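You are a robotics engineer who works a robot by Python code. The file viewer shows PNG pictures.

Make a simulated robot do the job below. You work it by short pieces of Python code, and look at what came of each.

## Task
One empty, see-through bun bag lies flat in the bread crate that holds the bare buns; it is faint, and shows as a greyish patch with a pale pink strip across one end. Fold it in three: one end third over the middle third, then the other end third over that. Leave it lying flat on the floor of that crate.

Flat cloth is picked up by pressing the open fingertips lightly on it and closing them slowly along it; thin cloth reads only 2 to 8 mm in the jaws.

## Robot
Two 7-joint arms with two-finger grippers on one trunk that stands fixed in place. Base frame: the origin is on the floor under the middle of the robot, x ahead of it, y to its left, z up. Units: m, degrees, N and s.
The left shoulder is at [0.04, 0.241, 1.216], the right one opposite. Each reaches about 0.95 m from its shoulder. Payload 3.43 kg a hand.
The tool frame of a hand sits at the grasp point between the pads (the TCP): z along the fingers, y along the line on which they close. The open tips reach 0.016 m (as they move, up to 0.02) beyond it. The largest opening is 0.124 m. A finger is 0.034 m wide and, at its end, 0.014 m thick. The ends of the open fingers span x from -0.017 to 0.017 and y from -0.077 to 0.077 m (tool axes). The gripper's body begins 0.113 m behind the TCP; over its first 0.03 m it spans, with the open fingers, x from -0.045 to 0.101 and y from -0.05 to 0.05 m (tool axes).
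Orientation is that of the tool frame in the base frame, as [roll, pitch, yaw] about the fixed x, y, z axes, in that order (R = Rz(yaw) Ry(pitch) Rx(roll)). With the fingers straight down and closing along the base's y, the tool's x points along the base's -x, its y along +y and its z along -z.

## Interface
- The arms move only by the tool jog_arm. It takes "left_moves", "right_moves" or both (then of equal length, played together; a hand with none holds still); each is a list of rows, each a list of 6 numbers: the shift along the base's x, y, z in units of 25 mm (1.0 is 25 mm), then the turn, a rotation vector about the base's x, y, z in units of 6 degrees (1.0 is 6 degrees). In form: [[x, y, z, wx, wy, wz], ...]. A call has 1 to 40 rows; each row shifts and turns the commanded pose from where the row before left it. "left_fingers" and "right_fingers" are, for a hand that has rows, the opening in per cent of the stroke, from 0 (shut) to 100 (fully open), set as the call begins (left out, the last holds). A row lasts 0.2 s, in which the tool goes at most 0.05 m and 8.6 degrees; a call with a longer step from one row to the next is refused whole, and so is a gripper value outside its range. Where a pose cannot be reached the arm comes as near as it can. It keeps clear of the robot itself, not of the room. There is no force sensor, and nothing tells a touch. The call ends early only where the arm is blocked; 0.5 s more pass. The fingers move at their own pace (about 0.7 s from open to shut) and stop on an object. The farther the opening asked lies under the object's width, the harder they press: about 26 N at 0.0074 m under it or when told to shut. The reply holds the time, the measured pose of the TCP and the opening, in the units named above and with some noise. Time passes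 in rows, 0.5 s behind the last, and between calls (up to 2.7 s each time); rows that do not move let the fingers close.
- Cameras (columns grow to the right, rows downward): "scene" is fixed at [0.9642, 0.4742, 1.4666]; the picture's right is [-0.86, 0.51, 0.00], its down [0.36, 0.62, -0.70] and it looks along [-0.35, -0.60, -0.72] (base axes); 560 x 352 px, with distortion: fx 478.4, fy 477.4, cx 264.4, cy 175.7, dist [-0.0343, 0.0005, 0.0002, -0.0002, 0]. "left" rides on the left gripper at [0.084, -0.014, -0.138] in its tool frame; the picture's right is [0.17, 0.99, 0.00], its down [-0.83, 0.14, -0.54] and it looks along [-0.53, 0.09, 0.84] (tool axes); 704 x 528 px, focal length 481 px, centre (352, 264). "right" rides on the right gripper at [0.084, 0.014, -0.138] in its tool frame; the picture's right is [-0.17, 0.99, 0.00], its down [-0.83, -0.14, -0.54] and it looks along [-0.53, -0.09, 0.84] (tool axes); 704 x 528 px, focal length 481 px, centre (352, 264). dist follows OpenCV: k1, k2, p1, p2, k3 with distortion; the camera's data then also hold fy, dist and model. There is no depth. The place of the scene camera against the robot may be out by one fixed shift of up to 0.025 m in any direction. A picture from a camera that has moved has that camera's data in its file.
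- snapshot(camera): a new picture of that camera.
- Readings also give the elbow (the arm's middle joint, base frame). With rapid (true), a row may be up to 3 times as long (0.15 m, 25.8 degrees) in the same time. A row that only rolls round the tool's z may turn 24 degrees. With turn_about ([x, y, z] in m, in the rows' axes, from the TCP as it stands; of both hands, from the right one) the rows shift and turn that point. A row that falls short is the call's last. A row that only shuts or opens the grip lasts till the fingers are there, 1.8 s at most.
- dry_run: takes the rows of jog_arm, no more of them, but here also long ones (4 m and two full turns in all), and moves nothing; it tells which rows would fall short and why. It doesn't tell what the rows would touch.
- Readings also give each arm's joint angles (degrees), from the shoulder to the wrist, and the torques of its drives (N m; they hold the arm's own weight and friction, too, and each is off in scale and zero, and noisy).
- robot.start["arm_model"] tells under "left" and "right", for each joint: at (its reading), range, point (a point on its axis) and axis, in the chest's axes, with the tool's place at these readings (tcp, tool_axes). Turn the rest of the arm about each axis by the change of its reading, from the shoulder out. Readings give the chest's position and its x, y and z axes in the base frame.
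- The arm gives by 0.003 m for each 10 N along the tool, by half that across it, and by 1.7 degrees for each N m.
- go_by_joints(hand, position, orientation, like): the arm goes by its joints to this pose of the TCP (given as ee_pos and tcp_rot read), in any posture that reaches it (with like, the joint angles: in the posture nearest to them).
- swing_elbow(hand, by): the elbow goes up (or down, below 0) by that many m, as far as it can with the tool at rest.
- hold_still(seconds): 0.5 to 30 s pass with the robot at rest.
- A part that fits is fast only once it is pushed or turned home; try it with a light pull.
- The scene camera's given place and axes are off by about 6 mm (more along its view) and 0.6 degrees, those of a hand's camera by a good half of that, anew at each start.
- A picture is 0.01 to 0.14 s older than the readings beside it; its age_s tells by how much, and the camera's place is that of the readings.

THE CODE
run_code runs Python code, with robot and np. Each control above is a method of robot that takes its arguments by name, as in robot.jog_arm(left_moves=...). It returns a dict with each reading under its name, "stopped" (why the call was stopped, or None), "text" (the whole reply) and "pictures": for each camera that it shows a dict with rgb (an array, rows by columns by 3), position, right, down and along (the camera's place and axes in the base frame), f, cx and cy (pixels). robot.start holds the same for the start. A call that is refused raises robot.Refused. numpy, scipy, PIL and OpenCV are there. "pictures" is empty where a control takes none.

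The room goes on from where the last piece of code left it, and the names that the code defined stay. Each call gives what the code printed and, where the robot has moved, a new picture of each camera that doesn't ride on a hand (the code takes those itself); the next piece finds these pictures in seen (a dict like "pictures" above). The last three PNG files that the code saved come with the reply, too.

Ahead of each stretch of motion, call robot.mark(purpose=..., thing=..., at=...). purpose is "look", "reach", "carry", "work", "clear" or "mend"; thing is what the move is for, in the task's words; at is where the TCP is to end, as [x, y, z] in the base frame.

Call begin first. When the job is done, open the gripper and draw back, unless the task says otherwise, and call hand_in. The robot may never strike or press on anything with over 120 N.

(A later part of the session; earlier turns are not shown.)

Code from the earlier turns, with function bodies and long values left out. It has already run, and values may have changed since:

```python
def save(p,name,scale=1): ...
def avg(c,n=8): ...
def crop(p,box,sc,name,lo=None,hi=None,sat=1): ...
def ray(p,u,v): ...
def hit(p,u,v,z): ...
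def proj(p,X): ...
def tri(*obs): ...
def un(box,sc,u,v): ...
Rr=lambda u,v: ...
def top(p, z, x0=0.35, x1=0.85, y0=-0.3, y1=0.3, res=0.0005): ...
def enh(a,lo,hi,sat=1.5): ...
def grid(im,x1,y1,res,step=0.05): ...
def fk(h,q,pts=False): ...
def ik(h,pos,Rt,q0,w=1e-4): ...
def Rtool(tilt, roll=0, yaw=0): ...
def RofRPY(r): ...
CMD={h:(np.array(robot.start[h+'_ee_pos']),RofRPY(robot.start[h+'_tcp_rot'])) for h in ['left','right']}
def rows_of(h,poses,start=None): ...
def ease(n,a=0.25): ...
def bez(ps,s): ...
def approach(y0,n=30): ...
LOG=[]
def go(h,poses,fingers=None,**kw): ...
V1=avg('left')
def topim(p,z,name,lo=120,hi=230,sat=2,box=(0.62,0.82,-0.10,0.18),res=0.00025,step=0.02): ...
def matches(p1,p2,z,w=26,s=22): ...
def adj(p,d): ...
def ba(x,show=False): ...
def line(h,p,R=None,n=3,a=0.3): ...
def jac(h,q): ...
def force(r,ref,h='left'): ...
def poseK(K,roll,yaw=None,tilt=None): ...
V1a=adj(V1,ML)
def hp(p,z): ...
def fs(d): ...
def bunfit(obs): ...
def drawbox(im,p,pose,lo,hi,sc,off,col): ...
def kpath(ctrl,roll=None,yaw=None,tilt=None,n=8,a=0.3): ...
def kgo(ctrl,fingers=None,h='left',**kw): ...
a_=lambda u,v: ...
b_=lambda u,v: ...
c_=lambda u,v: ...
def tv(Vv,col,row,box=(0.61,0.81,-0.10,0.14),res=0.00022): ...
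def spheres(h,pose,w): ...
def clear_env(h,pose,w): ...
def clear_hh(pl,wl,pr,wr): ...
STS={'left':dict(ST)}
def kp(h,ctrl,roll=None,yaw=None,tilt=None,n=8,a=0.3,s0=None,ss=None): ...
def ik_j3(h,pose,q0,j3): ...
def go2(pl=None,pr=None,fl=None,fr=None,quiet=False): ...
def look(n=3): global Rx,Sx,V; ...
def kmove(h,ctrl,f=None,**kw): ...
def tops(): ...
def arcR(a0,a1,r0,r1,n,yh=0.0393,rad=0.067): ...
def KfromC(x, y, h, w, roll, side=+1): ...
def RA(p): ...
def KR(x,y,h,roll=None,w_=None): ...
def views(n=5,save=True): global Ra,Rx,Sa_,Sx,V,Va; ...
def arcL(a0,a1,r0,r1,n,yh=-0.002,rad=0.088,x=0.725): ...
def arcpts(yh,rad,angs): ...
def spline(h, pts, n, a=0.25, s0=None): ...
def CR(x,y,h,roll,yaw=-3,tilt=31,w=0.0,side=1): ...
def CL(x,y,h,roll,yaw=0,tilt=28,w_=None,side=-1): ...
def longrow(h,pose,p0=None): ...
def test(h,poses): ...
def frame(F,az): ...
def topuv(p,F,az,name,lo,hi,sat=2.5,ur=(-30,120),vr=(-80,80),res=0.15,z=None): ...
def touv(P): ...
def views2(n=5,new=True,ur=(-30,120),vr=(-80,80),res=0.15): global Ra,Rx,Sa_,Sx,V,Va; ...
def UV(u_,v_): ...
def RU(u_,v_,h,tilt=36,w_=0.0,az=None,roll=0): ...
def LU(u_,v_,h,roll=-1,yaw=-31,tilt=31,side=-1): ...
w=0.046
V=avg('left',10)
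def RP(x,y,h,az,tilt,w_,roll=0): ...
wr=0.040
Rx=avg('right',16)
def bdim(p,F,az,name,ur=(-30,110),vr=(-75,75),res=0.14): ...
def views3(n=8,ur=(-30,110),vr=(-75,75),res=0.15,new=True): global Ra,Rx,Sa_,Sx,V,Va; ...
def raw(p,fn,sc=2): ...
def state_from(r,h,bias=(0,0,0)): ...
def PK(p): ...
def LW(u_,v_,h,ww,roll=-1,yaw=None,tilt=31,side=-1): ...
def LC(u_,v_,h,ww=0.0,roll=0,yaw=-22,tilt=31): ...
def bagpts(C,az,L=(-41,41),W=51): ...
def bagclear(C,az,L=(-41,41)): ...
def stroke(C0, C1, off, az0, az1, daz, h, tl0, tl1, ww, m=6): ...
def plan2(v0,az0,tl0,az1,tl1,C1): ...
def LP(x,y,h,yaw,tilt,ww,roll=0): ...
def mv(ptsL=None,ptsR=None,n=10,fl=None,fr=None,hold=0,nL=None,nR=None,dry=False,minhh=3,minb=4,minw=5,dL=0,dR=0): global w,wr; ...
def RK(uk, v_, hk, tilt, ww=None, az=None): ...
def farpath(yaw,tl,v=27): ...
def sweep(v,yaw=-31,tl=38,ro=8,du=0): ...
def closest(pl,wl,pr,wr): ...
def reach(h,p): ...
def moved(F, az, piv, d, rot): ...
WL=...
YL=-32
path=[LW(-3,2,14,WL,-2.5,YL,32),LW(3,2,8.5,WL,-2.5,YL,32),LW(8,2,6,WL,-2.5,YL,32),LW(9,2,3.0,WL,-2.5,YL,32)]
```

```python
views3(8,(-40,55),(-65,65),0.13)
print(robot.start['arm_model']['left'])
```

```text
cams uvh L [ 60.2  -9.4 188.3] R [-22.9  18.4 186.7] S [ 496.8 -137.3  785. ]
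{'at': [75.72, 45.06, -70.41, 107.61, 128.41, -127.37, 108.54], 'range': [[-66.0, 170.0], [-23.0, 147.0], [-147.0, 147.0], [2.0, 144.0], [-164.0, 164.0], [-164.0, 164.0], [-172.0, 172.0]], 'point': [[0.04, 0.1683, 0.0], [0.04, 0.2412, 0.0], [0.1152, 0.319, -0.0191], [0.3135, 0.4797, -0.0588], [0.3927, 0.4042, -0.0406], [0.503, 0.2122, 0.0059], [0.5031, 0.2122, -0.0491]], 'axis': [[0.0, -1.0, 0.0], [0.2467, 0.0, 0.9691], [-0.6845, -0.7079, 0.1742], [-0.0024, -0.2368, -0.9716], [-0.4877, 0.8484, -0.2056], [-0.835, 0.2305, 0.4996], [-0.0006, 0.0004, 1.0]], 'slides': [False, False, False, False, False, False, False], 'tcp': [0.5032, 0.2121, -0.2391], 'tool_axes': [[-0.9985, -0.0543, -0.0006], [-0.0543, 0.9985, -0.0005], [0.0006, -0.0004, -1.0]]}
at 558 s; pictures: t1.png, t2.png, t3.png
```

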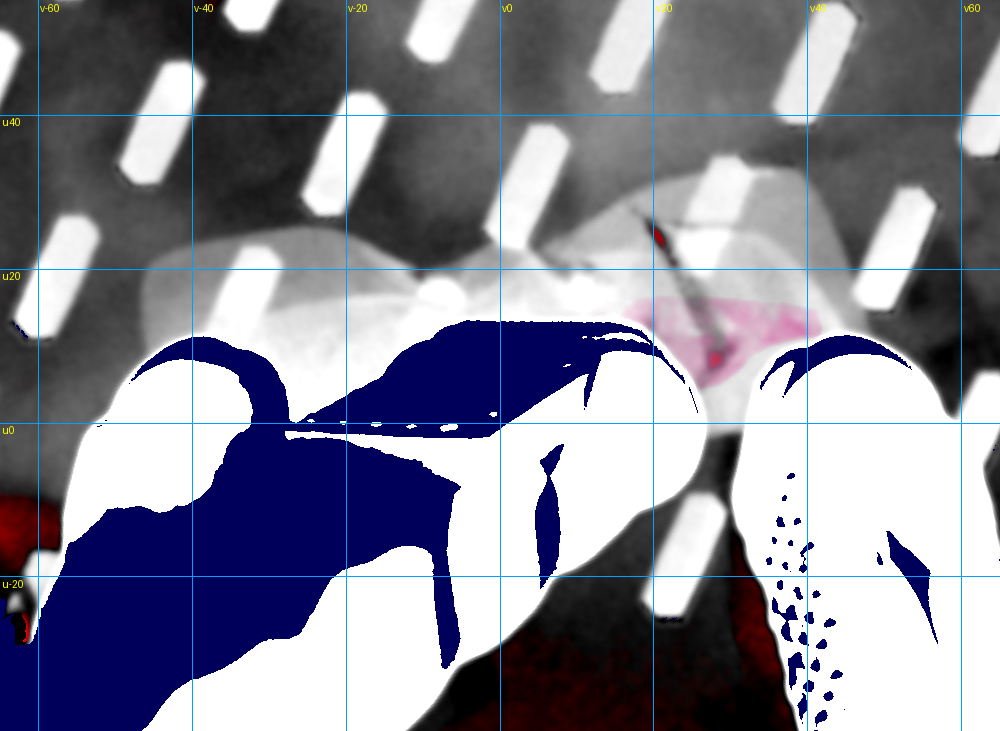

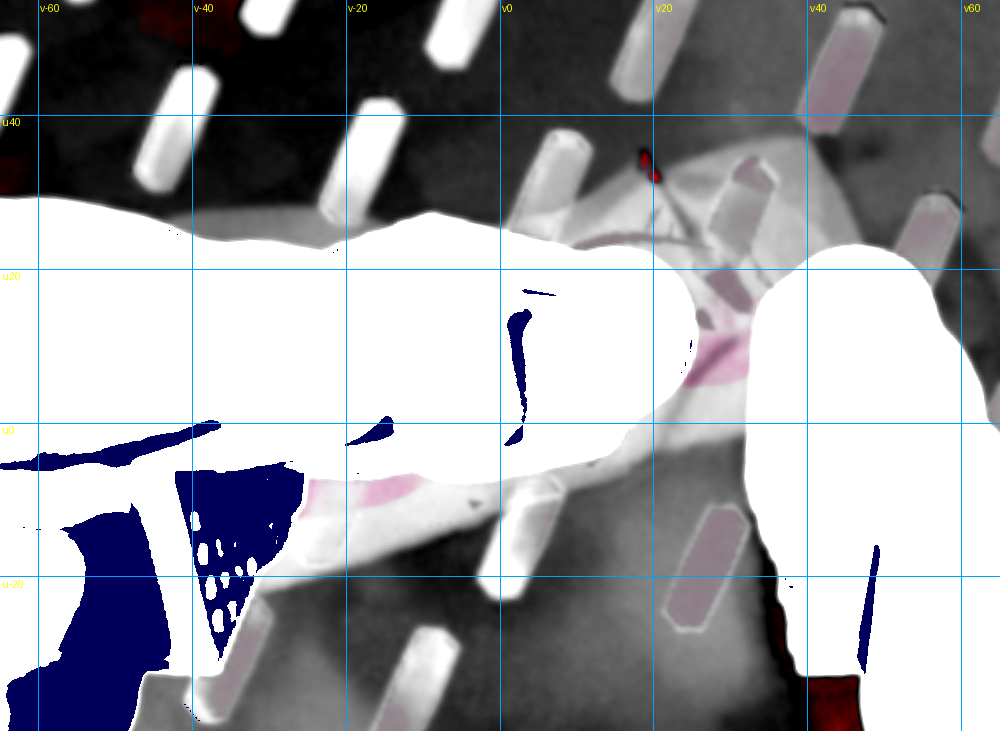

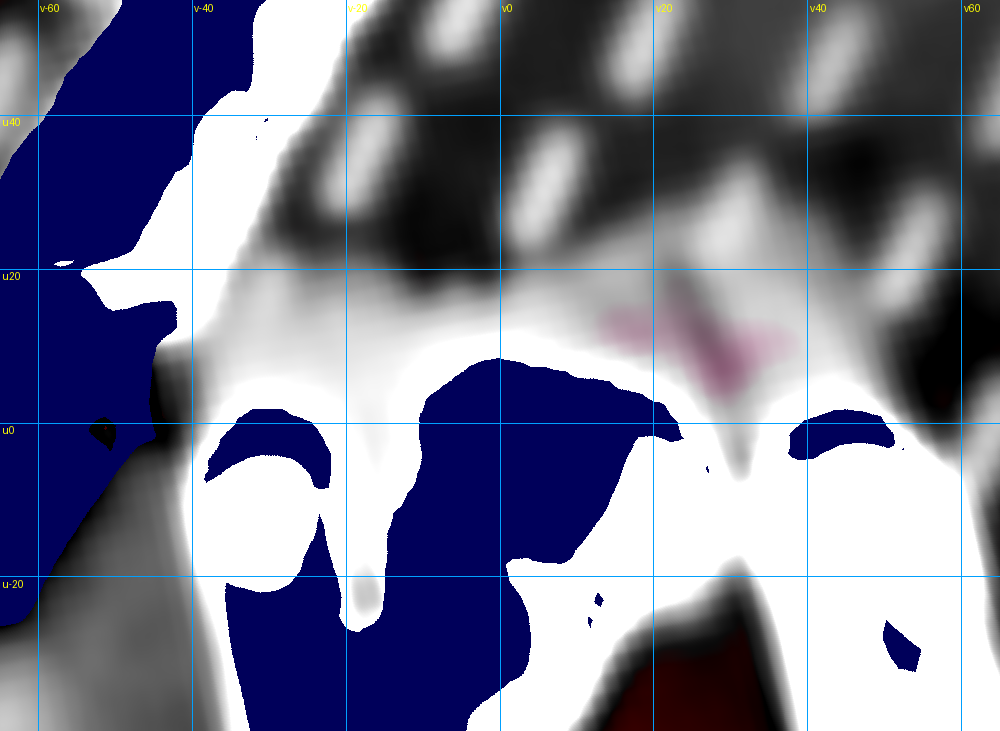

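```python
r=LOG[-1]
pL=(np.array(r['left_ee_pos']),RofRPY(r['left_tcp_rot']))
def tips(hand,p,ww):
    c,_=spheres(hand,PK(p) if len(p)==6 else p,ww); n=21
    return [touv(c[i]).tolist() for i in (0,2,n,n+2)]
print('L cmd',tips('left',CMD['left'],w)); print('L meas',tips('left',pL,w)); print('R cmd',tips('right',CMD['right'],wr))
for (u_,v_,az,ti,ww) in [(1,4,62,37,0.054),(1,4,62,42,0.054),(1,3,58,40,0.058),(4,3,55,40,0.058),(8,3,50,37,0.058),(11,2,47,37,0.060),(11,2,47,42,0.060),(15,2,47,40,0.060)]:
    p=RU(u_,v_,3.6,ti,ww,az); p2=RU(u_,v_,24,ti,ww,az)
    print((u_,v_,az,ti,ww),reach('right',p),closest(CMD['left'],w,PK(p),ww),closest(CMD['left'],w,PK(p2),ww)[0],clear_env('right',PK(p),ww),[t[:2] for t in tips('right',p,ww)][::2])
```

```text
L cmd [[103.3, -14.8, 11.4], [105.6, 0.3, 20.9], [7.9, 2.0, 7.2], [10.1, 17.1, 16.7]]
L meas [[102.6, -19.3, 17.3], [104.9, -4.2, 26.8], [7.2, -2.2, 13.1], [9.5, 12.9, 22.7]]
R cmd [[-8.8, -30.5, 7.8], [5.6, -30.3, 18.6], [-10.0, 40.5, 7.8], [4.3, 40.7, 18.6]]
(1, 4, 62, 37, 0.054) (row 6: the arm is stretched; short by 0.003 m and 2.0 degrees; no clear posture reaches the last pose from he (3, [4.0, -14.0, 40.0], [-10.0, -32.0, 35.0]) -5 (21, 134, np.float64(-0.7)) [[-8.0, -30.3], [9.2, 38.5]]
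(1, 4, 62, 42, 0.054) ok (4, [4.0, -14.0, 40.0], [-13.0, -32.0, 35.0]) -5 (20, 136, np.float64(-0.7)) [[-8.2, -30.3], [9.0, 38.6]]
(1, 3, 58, 40, 0.058) ok (4, [4.0, -22.0, 51.0], [-10.0, -36.0, 35.0]) -4 (17, 132, np.float64(-0.7)) [[-6.0, -33.8], [7.0, 40.0]]
(4, 3, 55, 40, 0.058) ok (1, [4.0, -22.0, 51.0], [-13.0, -35.0, 45.0]) -8 (18, 127, np.float64(-0.7)) [[-1.1, -34.2], [8.1, 40.3]]
(8, 3, 50, 37, 0.058) ok (-4, [4.0, -22.0, 51.0], [-4.0, -36.0, 46.0]) -10 (21, 120, np.float64(-0.7)) [[6.3, -34.5], [8.9, 40.5]]
(11, 2, 47, 37, 0.06) ok (-6, [4.0, -29.0, 63.0], [-7.0, -39.0, 57.0]) -12 (21, 115, np.float64(-0.7)) [[11.3, -36.5], [9.9, 40.5]]
(11, 2, 47, 42, 0.06) ok (-2, [4.0, -22.0, 51.0], [-2.0, -39.0, 45.0]) -10 (19, 109, np.float64(-0.7)) [[11.1, -36.5], [9.7, 40.5]]
(15, 2, 47, 40, 0.06) ok (-6, [4.0, -29.0, 63.0], [-6.0, -39.0, 56.0]) -12 (22, 112, np.float64(-0.7)) [[15.2, -36.5], [13.8, 40.5]]
at 558 s; pictures: scene
```

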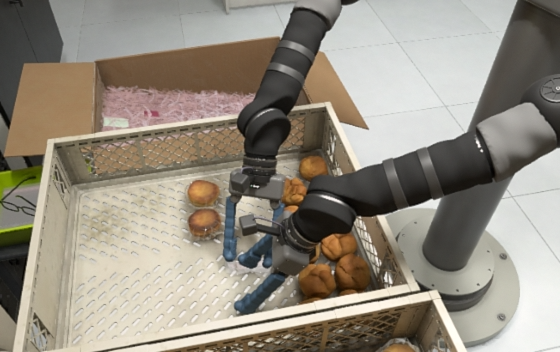

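```python
path=[LW(10,2,14,WL,-2.5,YL,32),LW(15,8,25,WL,-2.5,-29,33),LW(24,18,27,WL,-2.5,-25,34)]
for p in path+[LW(22,20,3.5,WL,-2.5,-25,34)]: print(reach('left',p), closest(PK(p),WL,CMD['right'],wr))
robot.mark(purpose='reach',thing='pleat in the second end third of the bun bag',at=list(path[-1][:3]))
r=mv(path,None,n=10,minhh=0)
views2(5,True,(-40,55),(-65,65),0.13)
```

```text
ok (8, [5.0, -14.0, 51.0], [-10.0, -33.0, 35.0])
ok (13, [17.0, 23.0, 39.0], [4.0, 41.0, 19.0])
ok (14, [25.0, 25.0, 36.0], [4.0, 41.0, 19.0])
ok (2, [20.0, 28.0, 23.0], [4.0, 41.0, 19.0])
clear bunL,wallL,bunR,wallR [ 46  37  18 115] hh 3 step 5 1.5 | every row is in reach | OK
t 560.4 stopped None
  left K [0.7728 0.0748 0.7031] err [-3.8  3.3  3.5] rot [0.1 0.1 0.2] open 0.0796 q [66, 6, -98, 35, 83, -37, -157] F [-6.1 -0.1  2.7]
  right K [0.7248 0.0129 0.6785] err [0.1 0.3 4.4] rot [0.2 0.2 1.2] open 0.0534 q [65, 3, -105, 32, -76, 30, -39] F [-1.8  0.9  6.5]
cams uvh L [ 72.8  -2.9 211.1] R [-22.8  18.5 186.7] S [ 496.8 -137.3  785. ]
at 560 s; pictures: scene, t1.png, t2.png, t3.png
```

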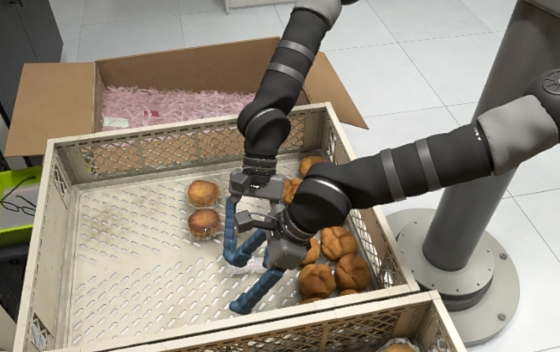

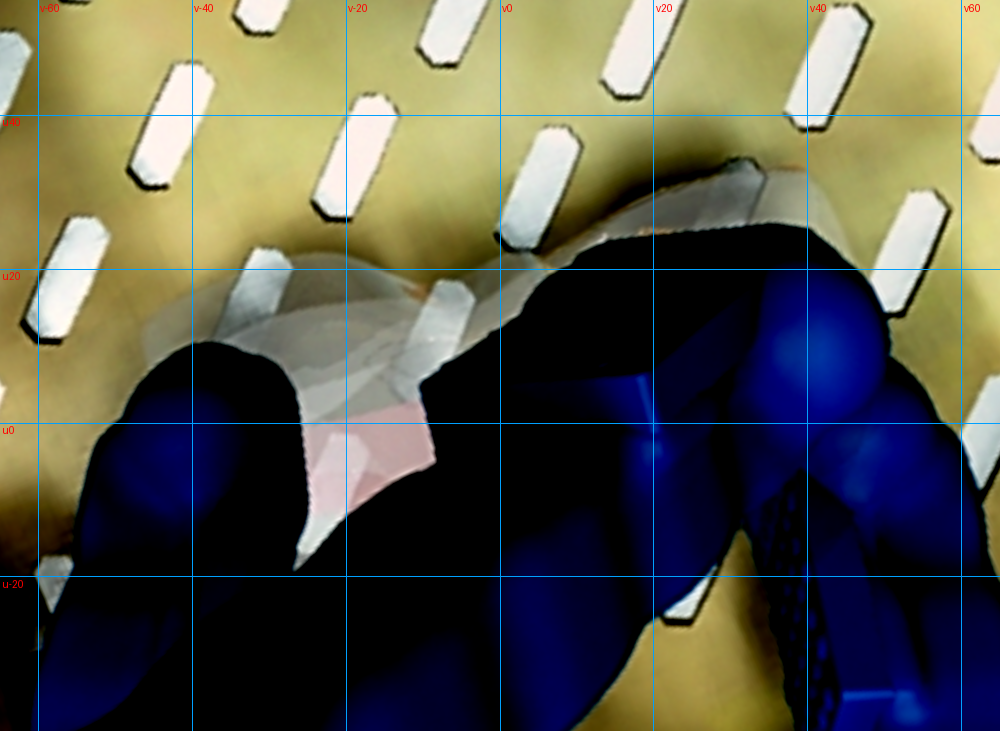

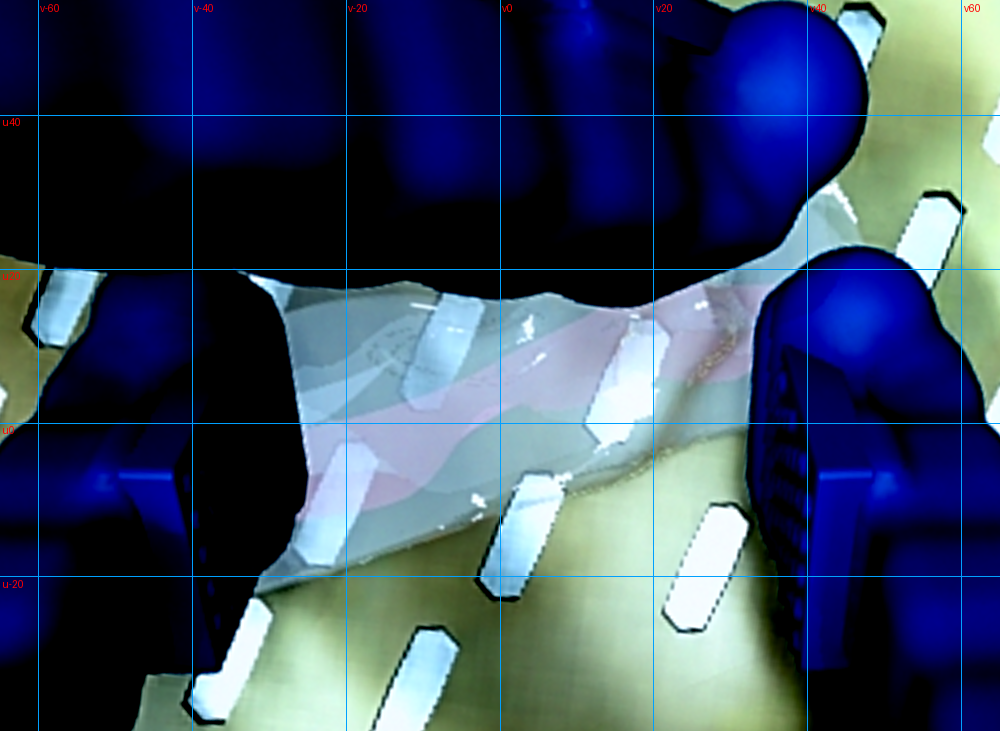

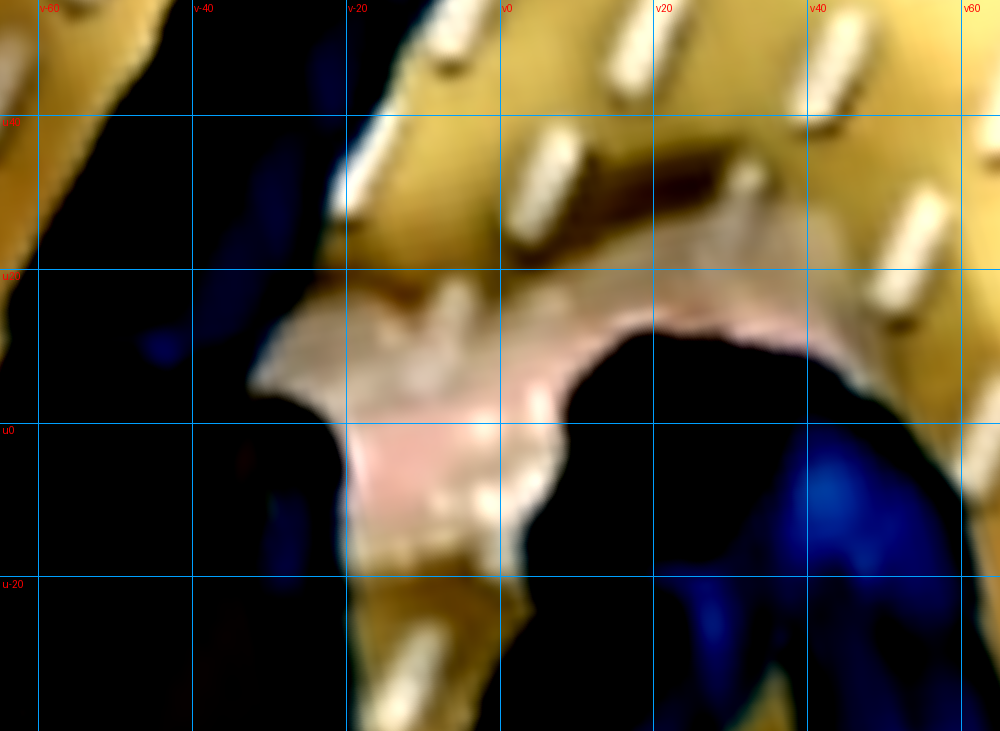

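```python
path=[LW(22.5,22,14,WL,-2.5,-24,34),LW(22,24,3.0,WL,-2.5,-24,34)]
for p in path: print(reach('left',p), closest(PK(p),WL,CMD['right'],wr))
robot.mark(purpose='work',thing='pleat in the second end third of the bun bag',at=list(path[-1][:3]))
r=mv(path,None,n=8,minhh=0)
views2(5,True,(-40,55),(-65,65),0.13)
```

```text
ok (6, [21.0, 30.0, 34.0], [4.0, 41.0, 19.0])
ok (-1, [20.0, 32.0, 23.0], [4.0, 41.0, 19.0])
clear bunL,wallL,bunR,wallR [ 60  37  18 115] hh -1 step 4 0.3 | every row is in reach | NOT MOVED
cams uvh L [ 72.8  -2.9 211.1] R [-22.8  18.5 186.7] S [ 496.8 -137.3  785. ]
at 560 s; pictures: scene, t1.png, t2.png, t3.png
```

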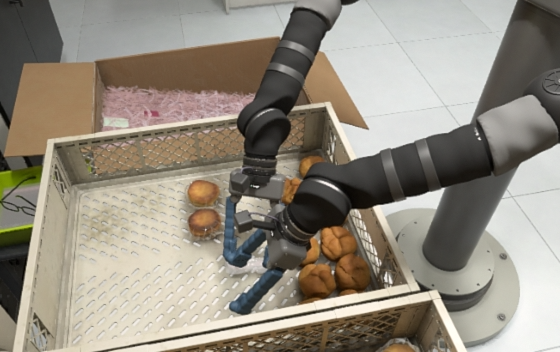

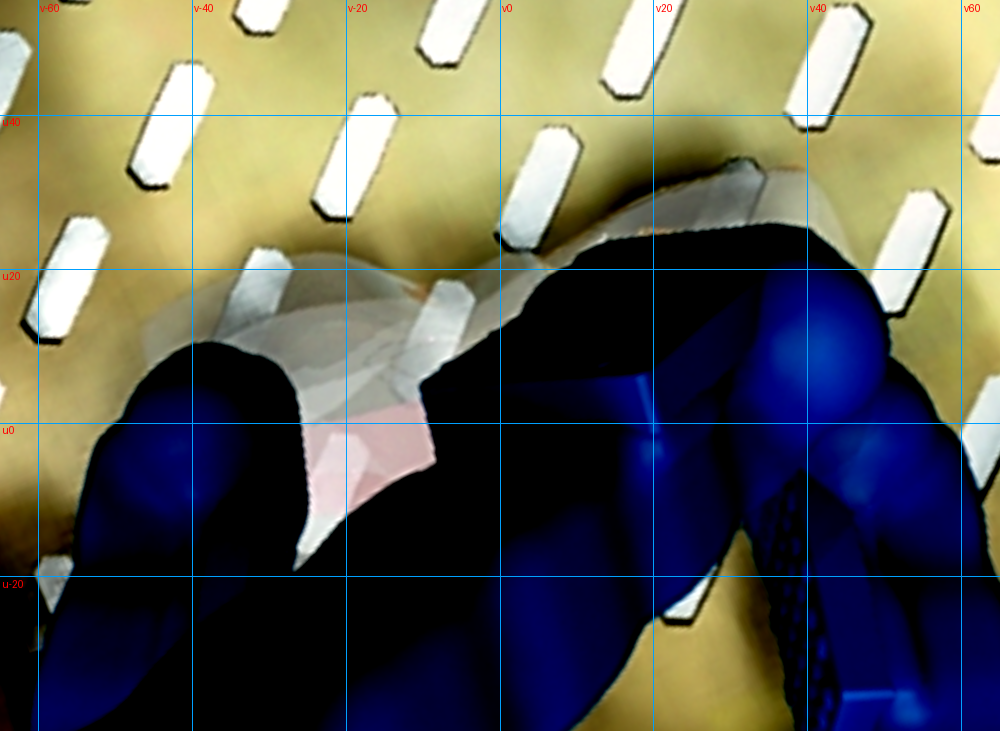

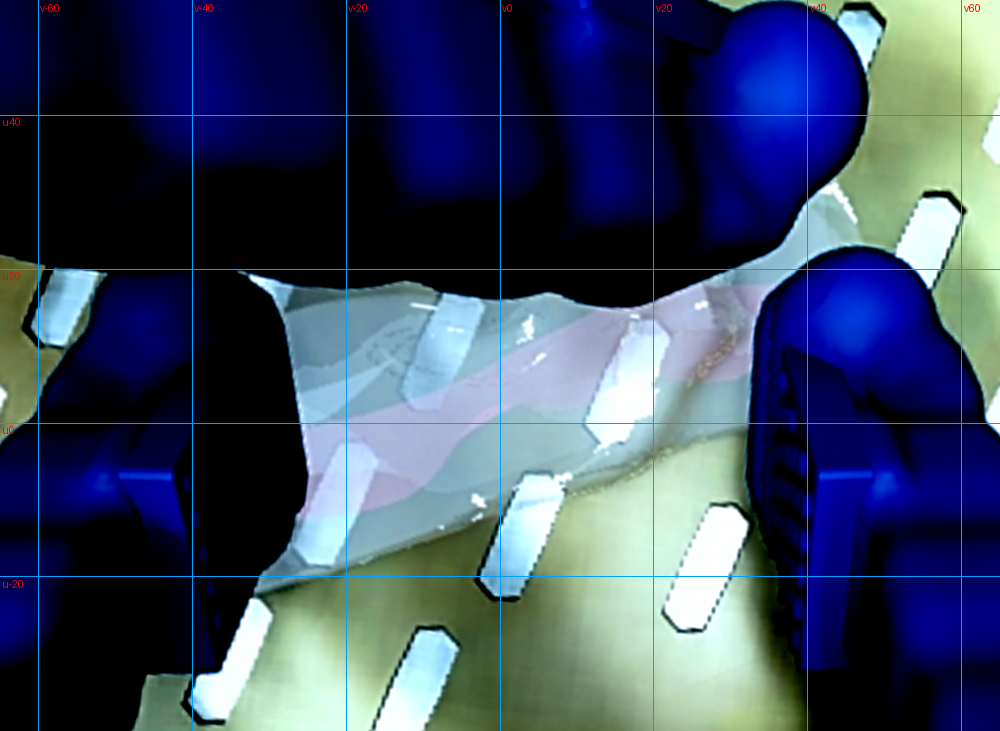

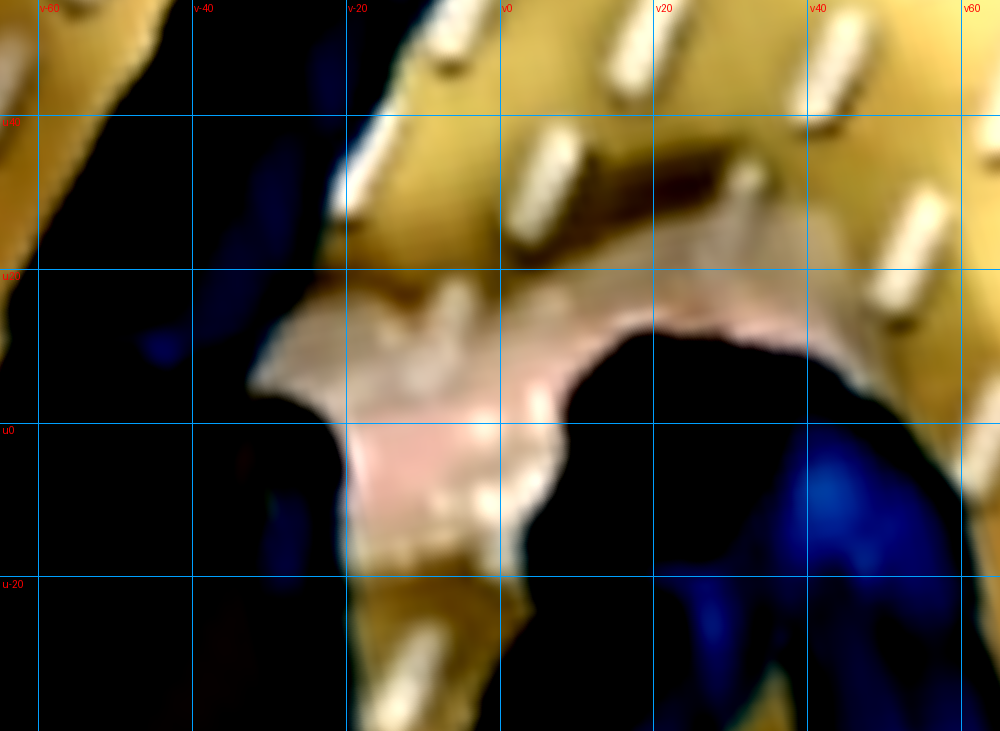

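```python
path=[LW(24,21,14,WL,-2.5,-24,34),LW(23.5,22.5,3.0,WL,-2.5,-24,34)]
for p in path: print(reach('left',p), closest(PK(p),WL,CMD['right'],wr))
robot.mark(purpose='work',thing='pleat in the second end third of the bun bag',at=list(path[-1][:3]))
r=mv(path,None,n=8,minhh=0)
views2(5,True,(-40,55),(-65,65),0.13)
```

```text
ok (7, [22.0, 29.0, 34.0], [4.0, 41.0, 19.0])
ok (1, [22.0, 31.0, 23.0], [4.0, 41.0, 19.0])
clear bunL,wallL,bunR,wallR [ 59  37  18 115] hh 1 step 4 0.3 | every row is in reach | OK
t 562.2 stopped None
  left K [0.7763 0.0708 0.6808] err [-2.5  2.4  5.2] rot [-0.1  0.2  0.4] open 0.0796 q [63, -1, -94, 21, 88, -35, -169] F [-6.5  1.1  6.6]
  right K [0.7247 0.0128 0.6785] err [-0.   0.2  4.4] rot [0.2 0.2 1.2] open 0.0534 q [65, 2, -105, 32, -76, 30, -39] F [-1.5  1.3  6.1]
cams uvh L [ 74.3   0.3 187.1] R [-23.   18.5 186.8] S [ 496.8 -137.3  785. ]
at 562 s; pictures: scene, t1.png, t2.png, t3.png
```

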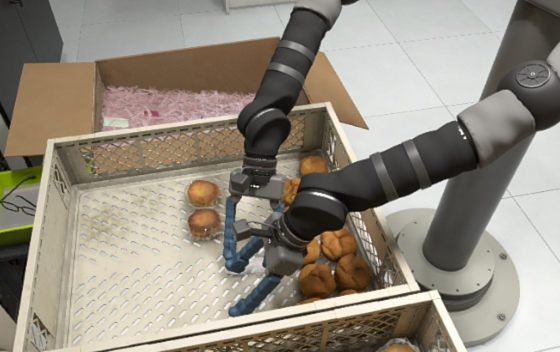

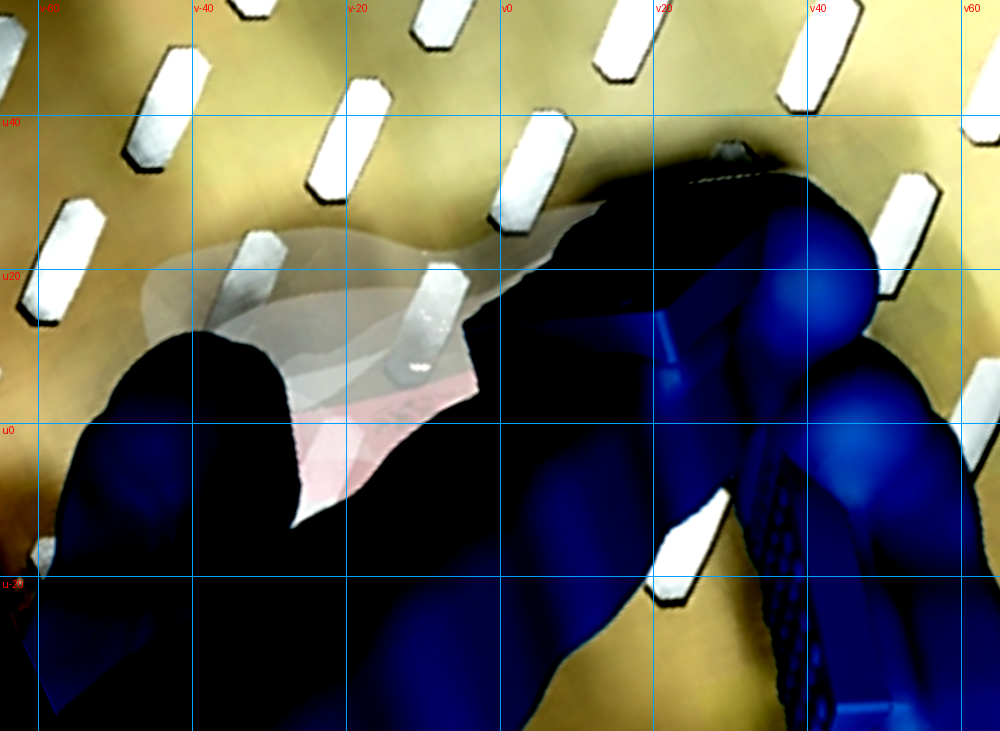

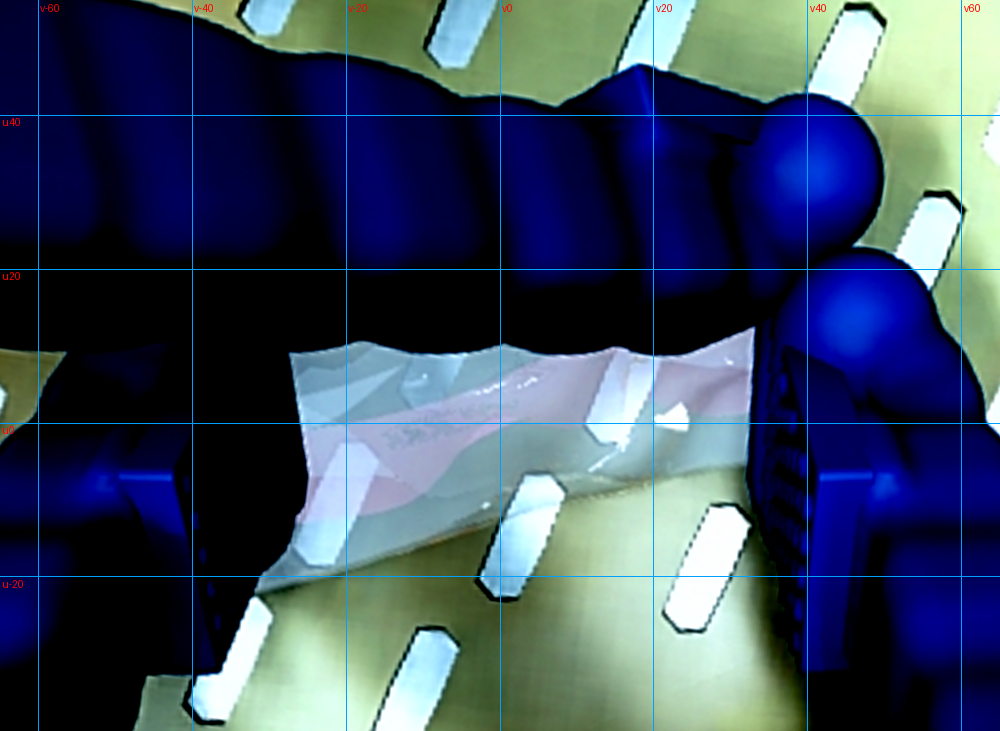

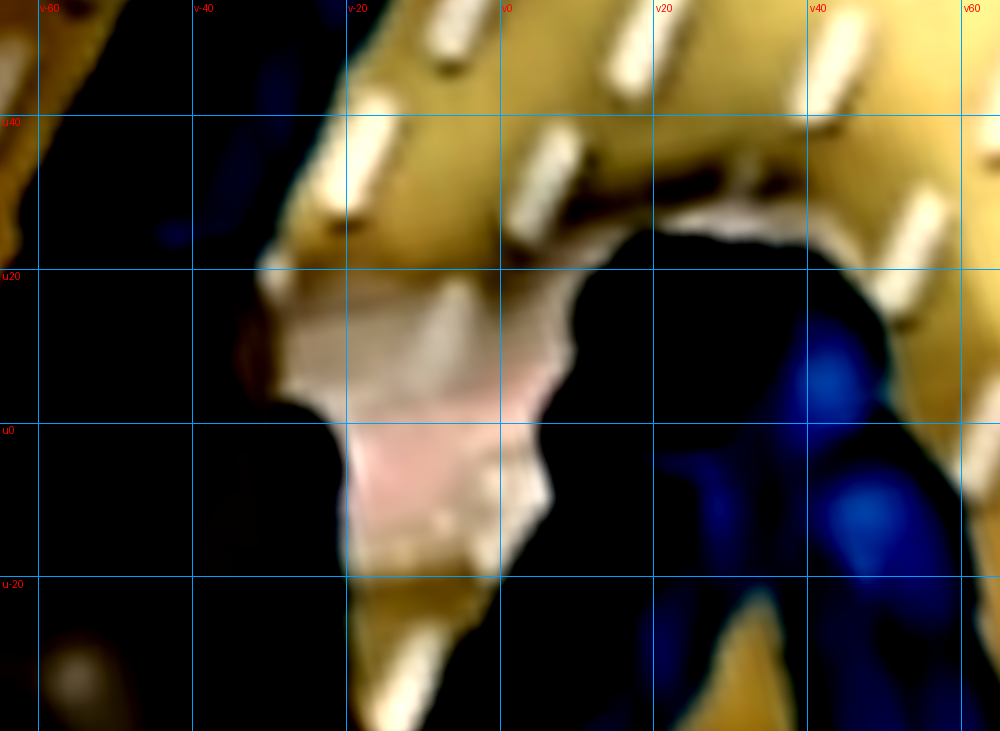

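```python
for (u_,v_,az,ti,ww) in [(-6,-17,58,40,0.012),(-6,-17,60,42,0.012),(-3,-17,58,40,0.012),(2,-18,58,40,0.012),(6,-20,55,40,0.012),(6,-22,50,40,0.006),(10,-24,50,40,0.0),(-2,-5,55,42,0.0),(8,-26,40,37,0.0)]:
    p=RU(u_,v_,3.6,ti,ww,az); p2=RU(u_,v_,22,ti,ww,az)
    print((u_,v_,az,ti,ww),reach('right',p)[:40],closest(CMD['left'],w,PK(p),ww),closest(CMD['left'],w,PK(p2),ww)[0],clear_env('right',PK(p),ww),[t[:2] for t in tips('right',p,ww)][::2])
print(closest(CMD['left'],w,PK(RU(-9,5,22,37,0.054,47)),0.054),closest(CMD['left'],w,PK(RU(-13,3,22,37,0.054,47)),0.054))
```

```text
(-6, -17, 58, 40, 0.012) ok (1, [17.0, 13.0, 28.0], [2.0, -1.0, 22.0]) -6 (16, 117, np.float64(-2.7)) [[-9.0, -31.2], [-4.0, -2.6]]
(-6, -17, 60, 42, 0.012) ok (1, [17.0, 13.0, 28.0], [2.0, -1.0, 22.0]) -6 (16, 120, np.float64(-2.7)) [[-9.6, -31.1], [-3.6, -2.7]]
(-3, -17, 58, 40, 0.012) ok (-1, [17.0, 13.0, 28.0], [5.0, -1.0, 22.0]) -8 (16, 118, np.float64(-2.7)) [[-6.0, -31.2], [-1.0, -2.6]]
(2, -18, 58, 40, 0.012) ok (-5, [16.0, 6.0, 39.0], [2.0, 2.0, 33.0]) -11 (16, 119, np.float64(-2.7)) [[-1.0, -32.2], [4.0, -3.6]]
(6, -20, 55, 40, 0.012) ok (-7, [16.0, 6.0, 39.0], [5.0, 0.0, 33.0]) -11 (15, 111, np.float64(-2.7)) [[3.7, -34.3], [7.3, -5.5]]
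(6, -22, 50, 40, 0.006) ok (-3, [16.0, 6.0, 39.0], [3.0, -5.0, 32.0]) -9 (14, 97, np.float64(-3.1)) [[5.1, -33.5], [5.9, -10.5]]
(10, -24, 50, 40, 0.0) ok (-2, [15.0, -2.0, 51.0], [-2.0, -6.0, 43.0]) -10 (15, 96, np.float64(-3.5)) [[9.2, -32.5], [9.8, -15.5]]
(-2, -5, 55, 42, 0.0) ok (-4, [17.0, 13.0, 28.0], [4.0, 5.0, 22.0]) -12 (30, 118, np.float64(-3.5)) [[-3.6, -13.4], [-1.6, 3.5]]
(8, -26, 40, 37, 0.0) ok (1, [15.0, -2.0, 51.0], [-5.0, -10.0, 43.0]) -6 (13, 79, np.float64(-3.5)) [[8.8, -34.5], [6.4, -17.6]]
(5, [20.0, 23.0, 34.0], [4.0, 41.0, 37.0]) (6, [20.0, 23.0, 34.0], [0.0, 39.0, 37.0])
at 562 s; pictures: scene
```

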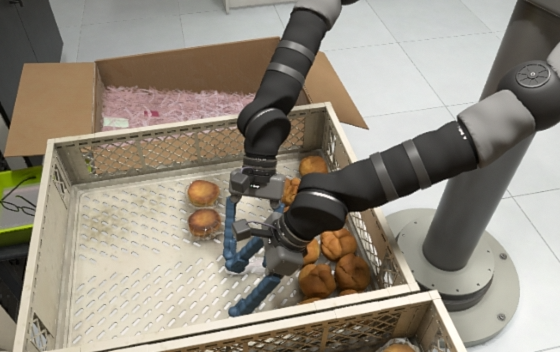

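```python
path=[RU(-10,5,14,37,wr,47),RU(-18,5,28,37,wr,46),RU(-42,6,42,37,wr,44)]
robot.mark(purpose='clear',thing='bun bag (lift the right fingers off the fold)',at=list(path[-1][:3]))
r=mv(None,path,n=10,minhh=0)
views2(5,True,(-40,55),(-65,65),0.13)
```

```text
clear bunL,wallL,bunR,wallR [ 59  39  18 115] hh 1 step 7 0.6 | every row is in reach | OK
t 564.5 stopped None
  left K [0.7762 0.0701 0.6806] err [-2.7  1.7  5. ] rot [-0.   0.2  0.2] open 0.0796 q [63, -1, -93, 20, 88, -35, -170] F [-5.7 -0.1  6.8]
  right K [ 0.7021 -0.0117  0.7132] err [-1.4  0.8  0.7] rot [ 0.1 -0.2  1. ] open 0.0534 q [76, 12, -121, 57, -91, 20, 0] F [-7.3  1.1  2.7]
cams uvh L [ 74.4   1.3 187.6] R [-58.5  16.2 220.6] S [ 496.8 -137.3  785. ]
at 565 s; pictures: scene, t1.png, t2.png, t3.png
```

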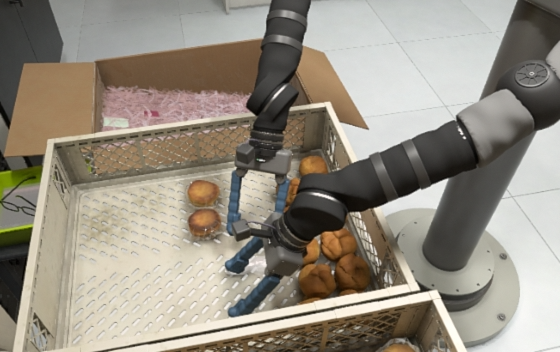

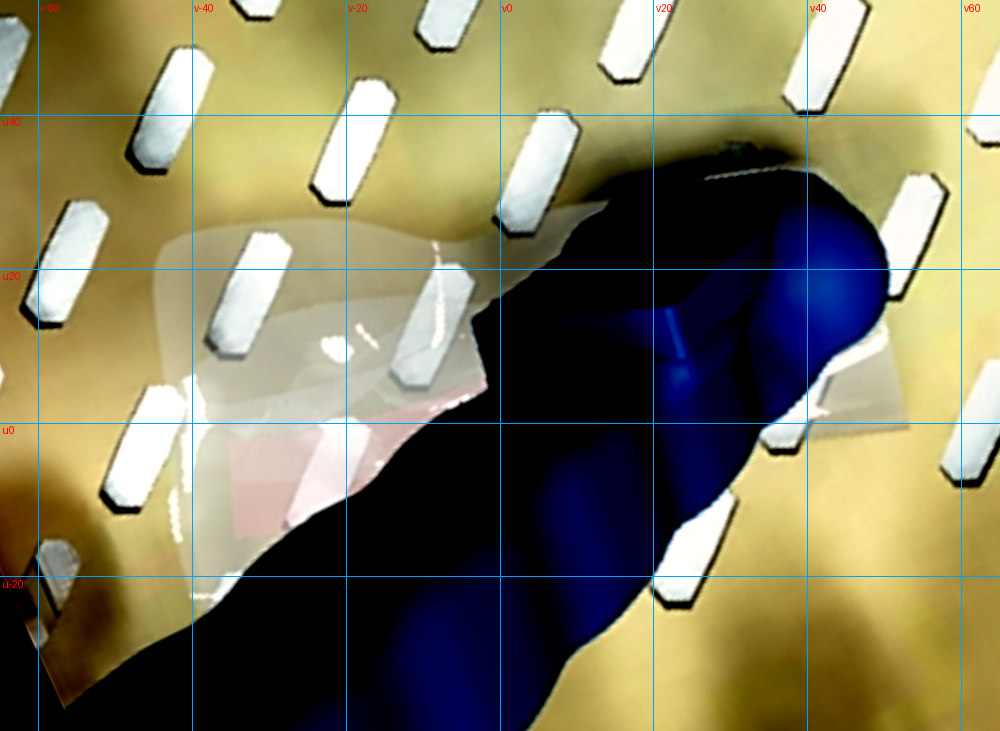

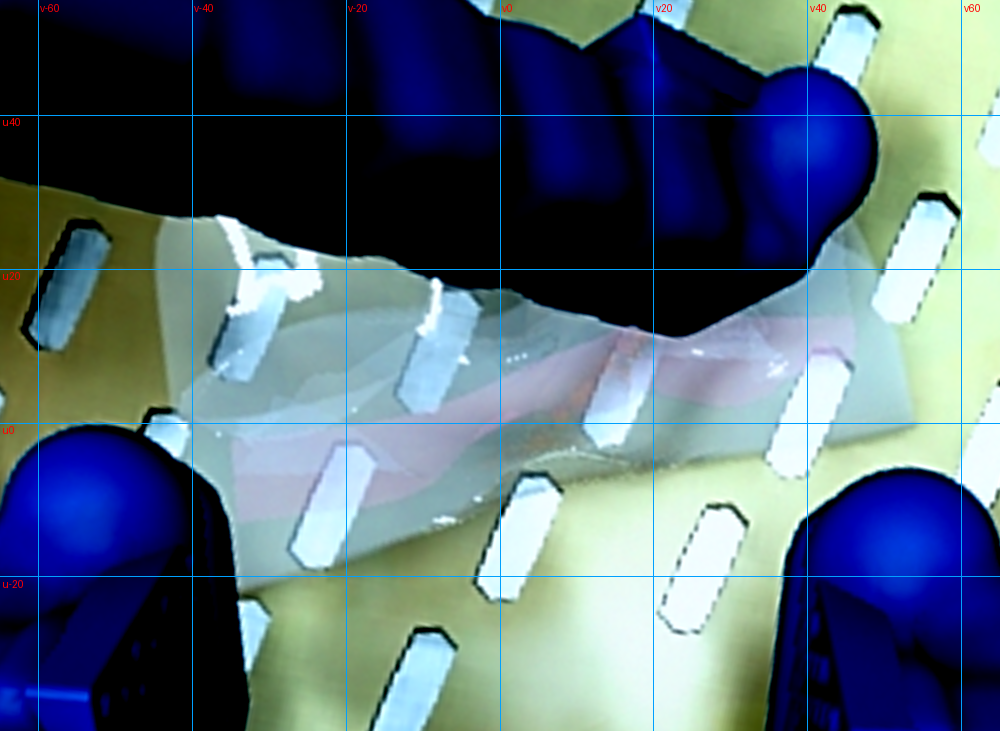

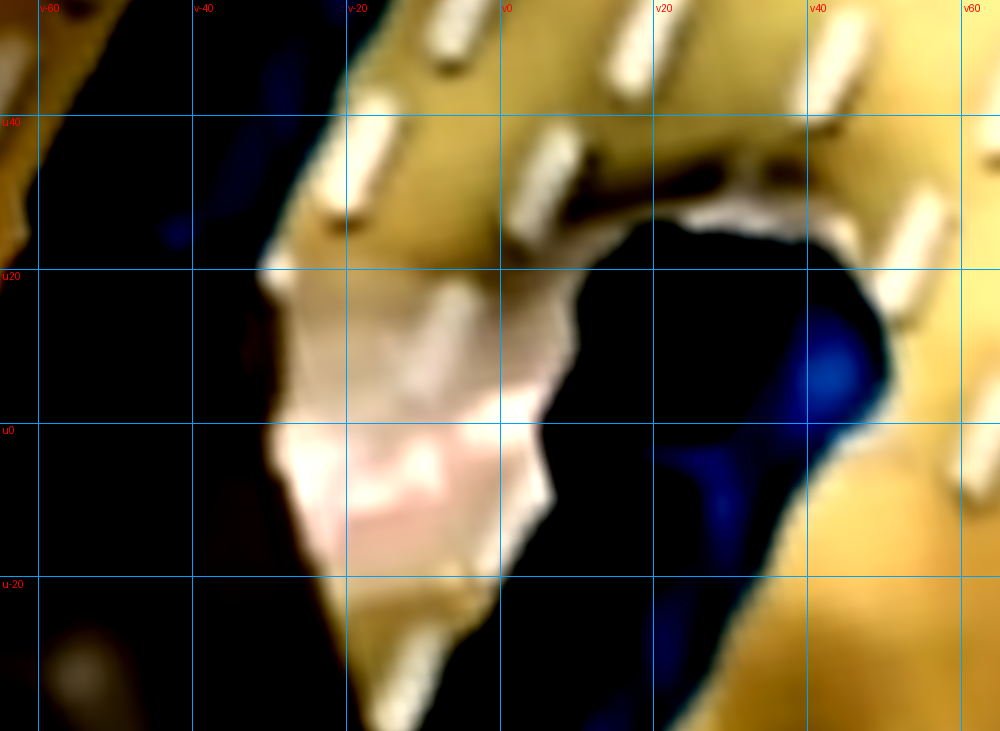

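```python
import os,glob,time
G=globals()
for k,v in list(G.items()):
    if isinstance(v,dict) and 'rgb' in v: print(k,np.round(v['position'],3),np.asarray(v['rgb']).shape,v.get('age_s'))
print(len(LOG), [ (i,l['time_s'],list(l['pictures'].keys())) for i,l in enumerate(LOG[:8])])
for f in sorted(glob.glob('*.png'),key=os.path.getmtime): print(f,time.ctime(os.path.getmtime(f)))
```

```text
sc [0.964 0.474 1.467] (352, 560, 3) 0.05
lf [0.418 0.194 1.113] (528, 704, 3) 0.023
rt [ 0.389 -0.127  1.1  ] (528, 704, 3) 0.03
p0 [0.964 0.474 1.467] (352, 560, 3) 0.034
V1 [0.668 0.015 0.944] (528, 704, 3) 0.032
R1 [ 0.389 -0.127  1.1  ] (528, 704, 3) 0.038
V2 [0.724 0.002 0.866] (528, 704, 3) 0.04
V [0.775 0.08  0.856] (528, 704, 3) 0.026
V3 [ 0.722 -0.002  0.851] (528, 704, 3) 0.037
Sx [0.964 0.474 1.467] (352, 560, 3) 0.037
V4 [0.726 0.076 0.864] (528, 704, 3) 0.042
Rx [ 0.701 -0.032  0.888] (528, 704, 3) 0.033
R0a [ 0.387 -0.125  1.099] (528, 704, 3) 0.03
V1a [0.672 0.014 0.945] (528, 704, 3) 0.032
L0a [0.415 0.195 1.112] (528, 704, 3) 0.023
S0 [0.964 0.474 1.467] (352, 560, 3) 0.034
S1 [0.974 0.496 1.467] (352, 560, 3) 0.034
Va [0.778 0.077 0.856] (528, 704, 3) 0.026
Vb [0.726 0.076 0.864] (528, 704, 3) 0.02
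Vc [0.726 0.076 0.864] (528, 704, 3) 0.04
Rc [ 0.389 -0.127  1.1  ] (528, 704, 3) 0.047
Sc [0.964 0.474 1.467] (352, 560, 3) 0.051
Sa [0.958 0.484 1.454] (352, 560, 3) 0.034
V5 [0.738 0.144 0.883] (528, 704, 3) 0.031
S5 [0.964 0.474 1.467] (352, 560, 3) 0.053
V6 [0.713 0.008 0.887] (528, 704, 3) 0.029
S6 [0.964 0.474 1.467] (352, 560, 3) 0.039
R6 [ 0.389 -0.127  1.1  ] (528, 704, 3) 0.035
Va6 [0.716 0.007 0.887] (528, 704, 3) 0.029
q0 [0.958 0.484 1.454] (352, 560, 3) 0.051
V7 [0.711 0.164 0.898] (528, 704, 3) 0.021
R7 [ 0.714 -0.045  0.885] (528, 704, 3) 0.027
Ra [ 0.7   -0.032  0.889] (528, 704, 3) 0.033
V8 [0.726 0.081 0.86 ] (528, 704, 3) 0.048
R8 [ 0.728 -0.082  0.848] (528, 704, 3) 0.053
S8 [0.964 0.474 1.467] (352, 560, 3) 0.051
V9 [0.75  0.126 0.861] (528, 704, 3) 0.036
R9 [ 0.727 -0.081  0.849] (528, 704, 3) 0.041
V10 [0.74  0.092 0.852] (528, 704, 3) 0.049
R10 [ 0.726 -0.086  0.87 ] (528, 704, 3) 0.056
S10 [0.958 0.484 1.454] (352, 560, 3) 0.026
Sa_ [0.958 0.484 1.454] (352, 560, 3) 0.037
175 [(0, 6.5, []), (1, 8.5, []), (2, 9.6, []), (3, 10.0, []), (4, 10.5, []), (5, 11.1, []), (6, 17.0, []), (7, 22.2, [])]
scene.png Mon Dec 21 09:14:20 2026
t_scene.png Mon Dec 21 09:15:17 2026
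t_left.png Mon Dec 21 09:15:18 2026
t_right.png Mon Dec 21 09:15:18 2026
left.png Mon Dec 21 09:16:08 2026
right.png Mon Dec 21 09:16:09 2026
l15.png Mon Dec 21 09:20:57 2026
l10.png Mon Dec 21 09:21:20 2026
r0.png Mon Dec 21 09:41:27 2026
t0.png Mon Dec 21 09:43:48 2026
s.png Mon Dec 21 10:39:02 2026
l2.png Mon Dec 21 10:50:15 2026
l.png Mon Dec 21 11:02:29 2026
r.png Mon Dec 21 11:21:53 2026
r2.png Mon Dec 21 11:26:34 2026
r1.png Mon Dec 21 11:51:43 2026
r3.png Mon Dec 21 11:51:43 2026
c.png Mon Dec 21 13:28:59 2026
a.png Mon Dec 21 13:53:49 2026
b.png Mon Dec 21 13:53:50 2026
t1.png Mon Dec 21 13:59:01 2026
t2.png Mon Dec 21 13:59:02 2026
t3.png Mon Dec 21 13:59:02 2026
at 565 s; pictures: none, as the robot has not moved
```

```python
crop(V1,(0,0,704,528),2,'a.png',120,240,2.5)
topuv(V1a,(0.66,0.04),90,'t1.png',130,240,ur=(-110,110),vr=(-110,110),res=0.22)
```

```text
at 565 s; pictures: a.png, t1.png
```

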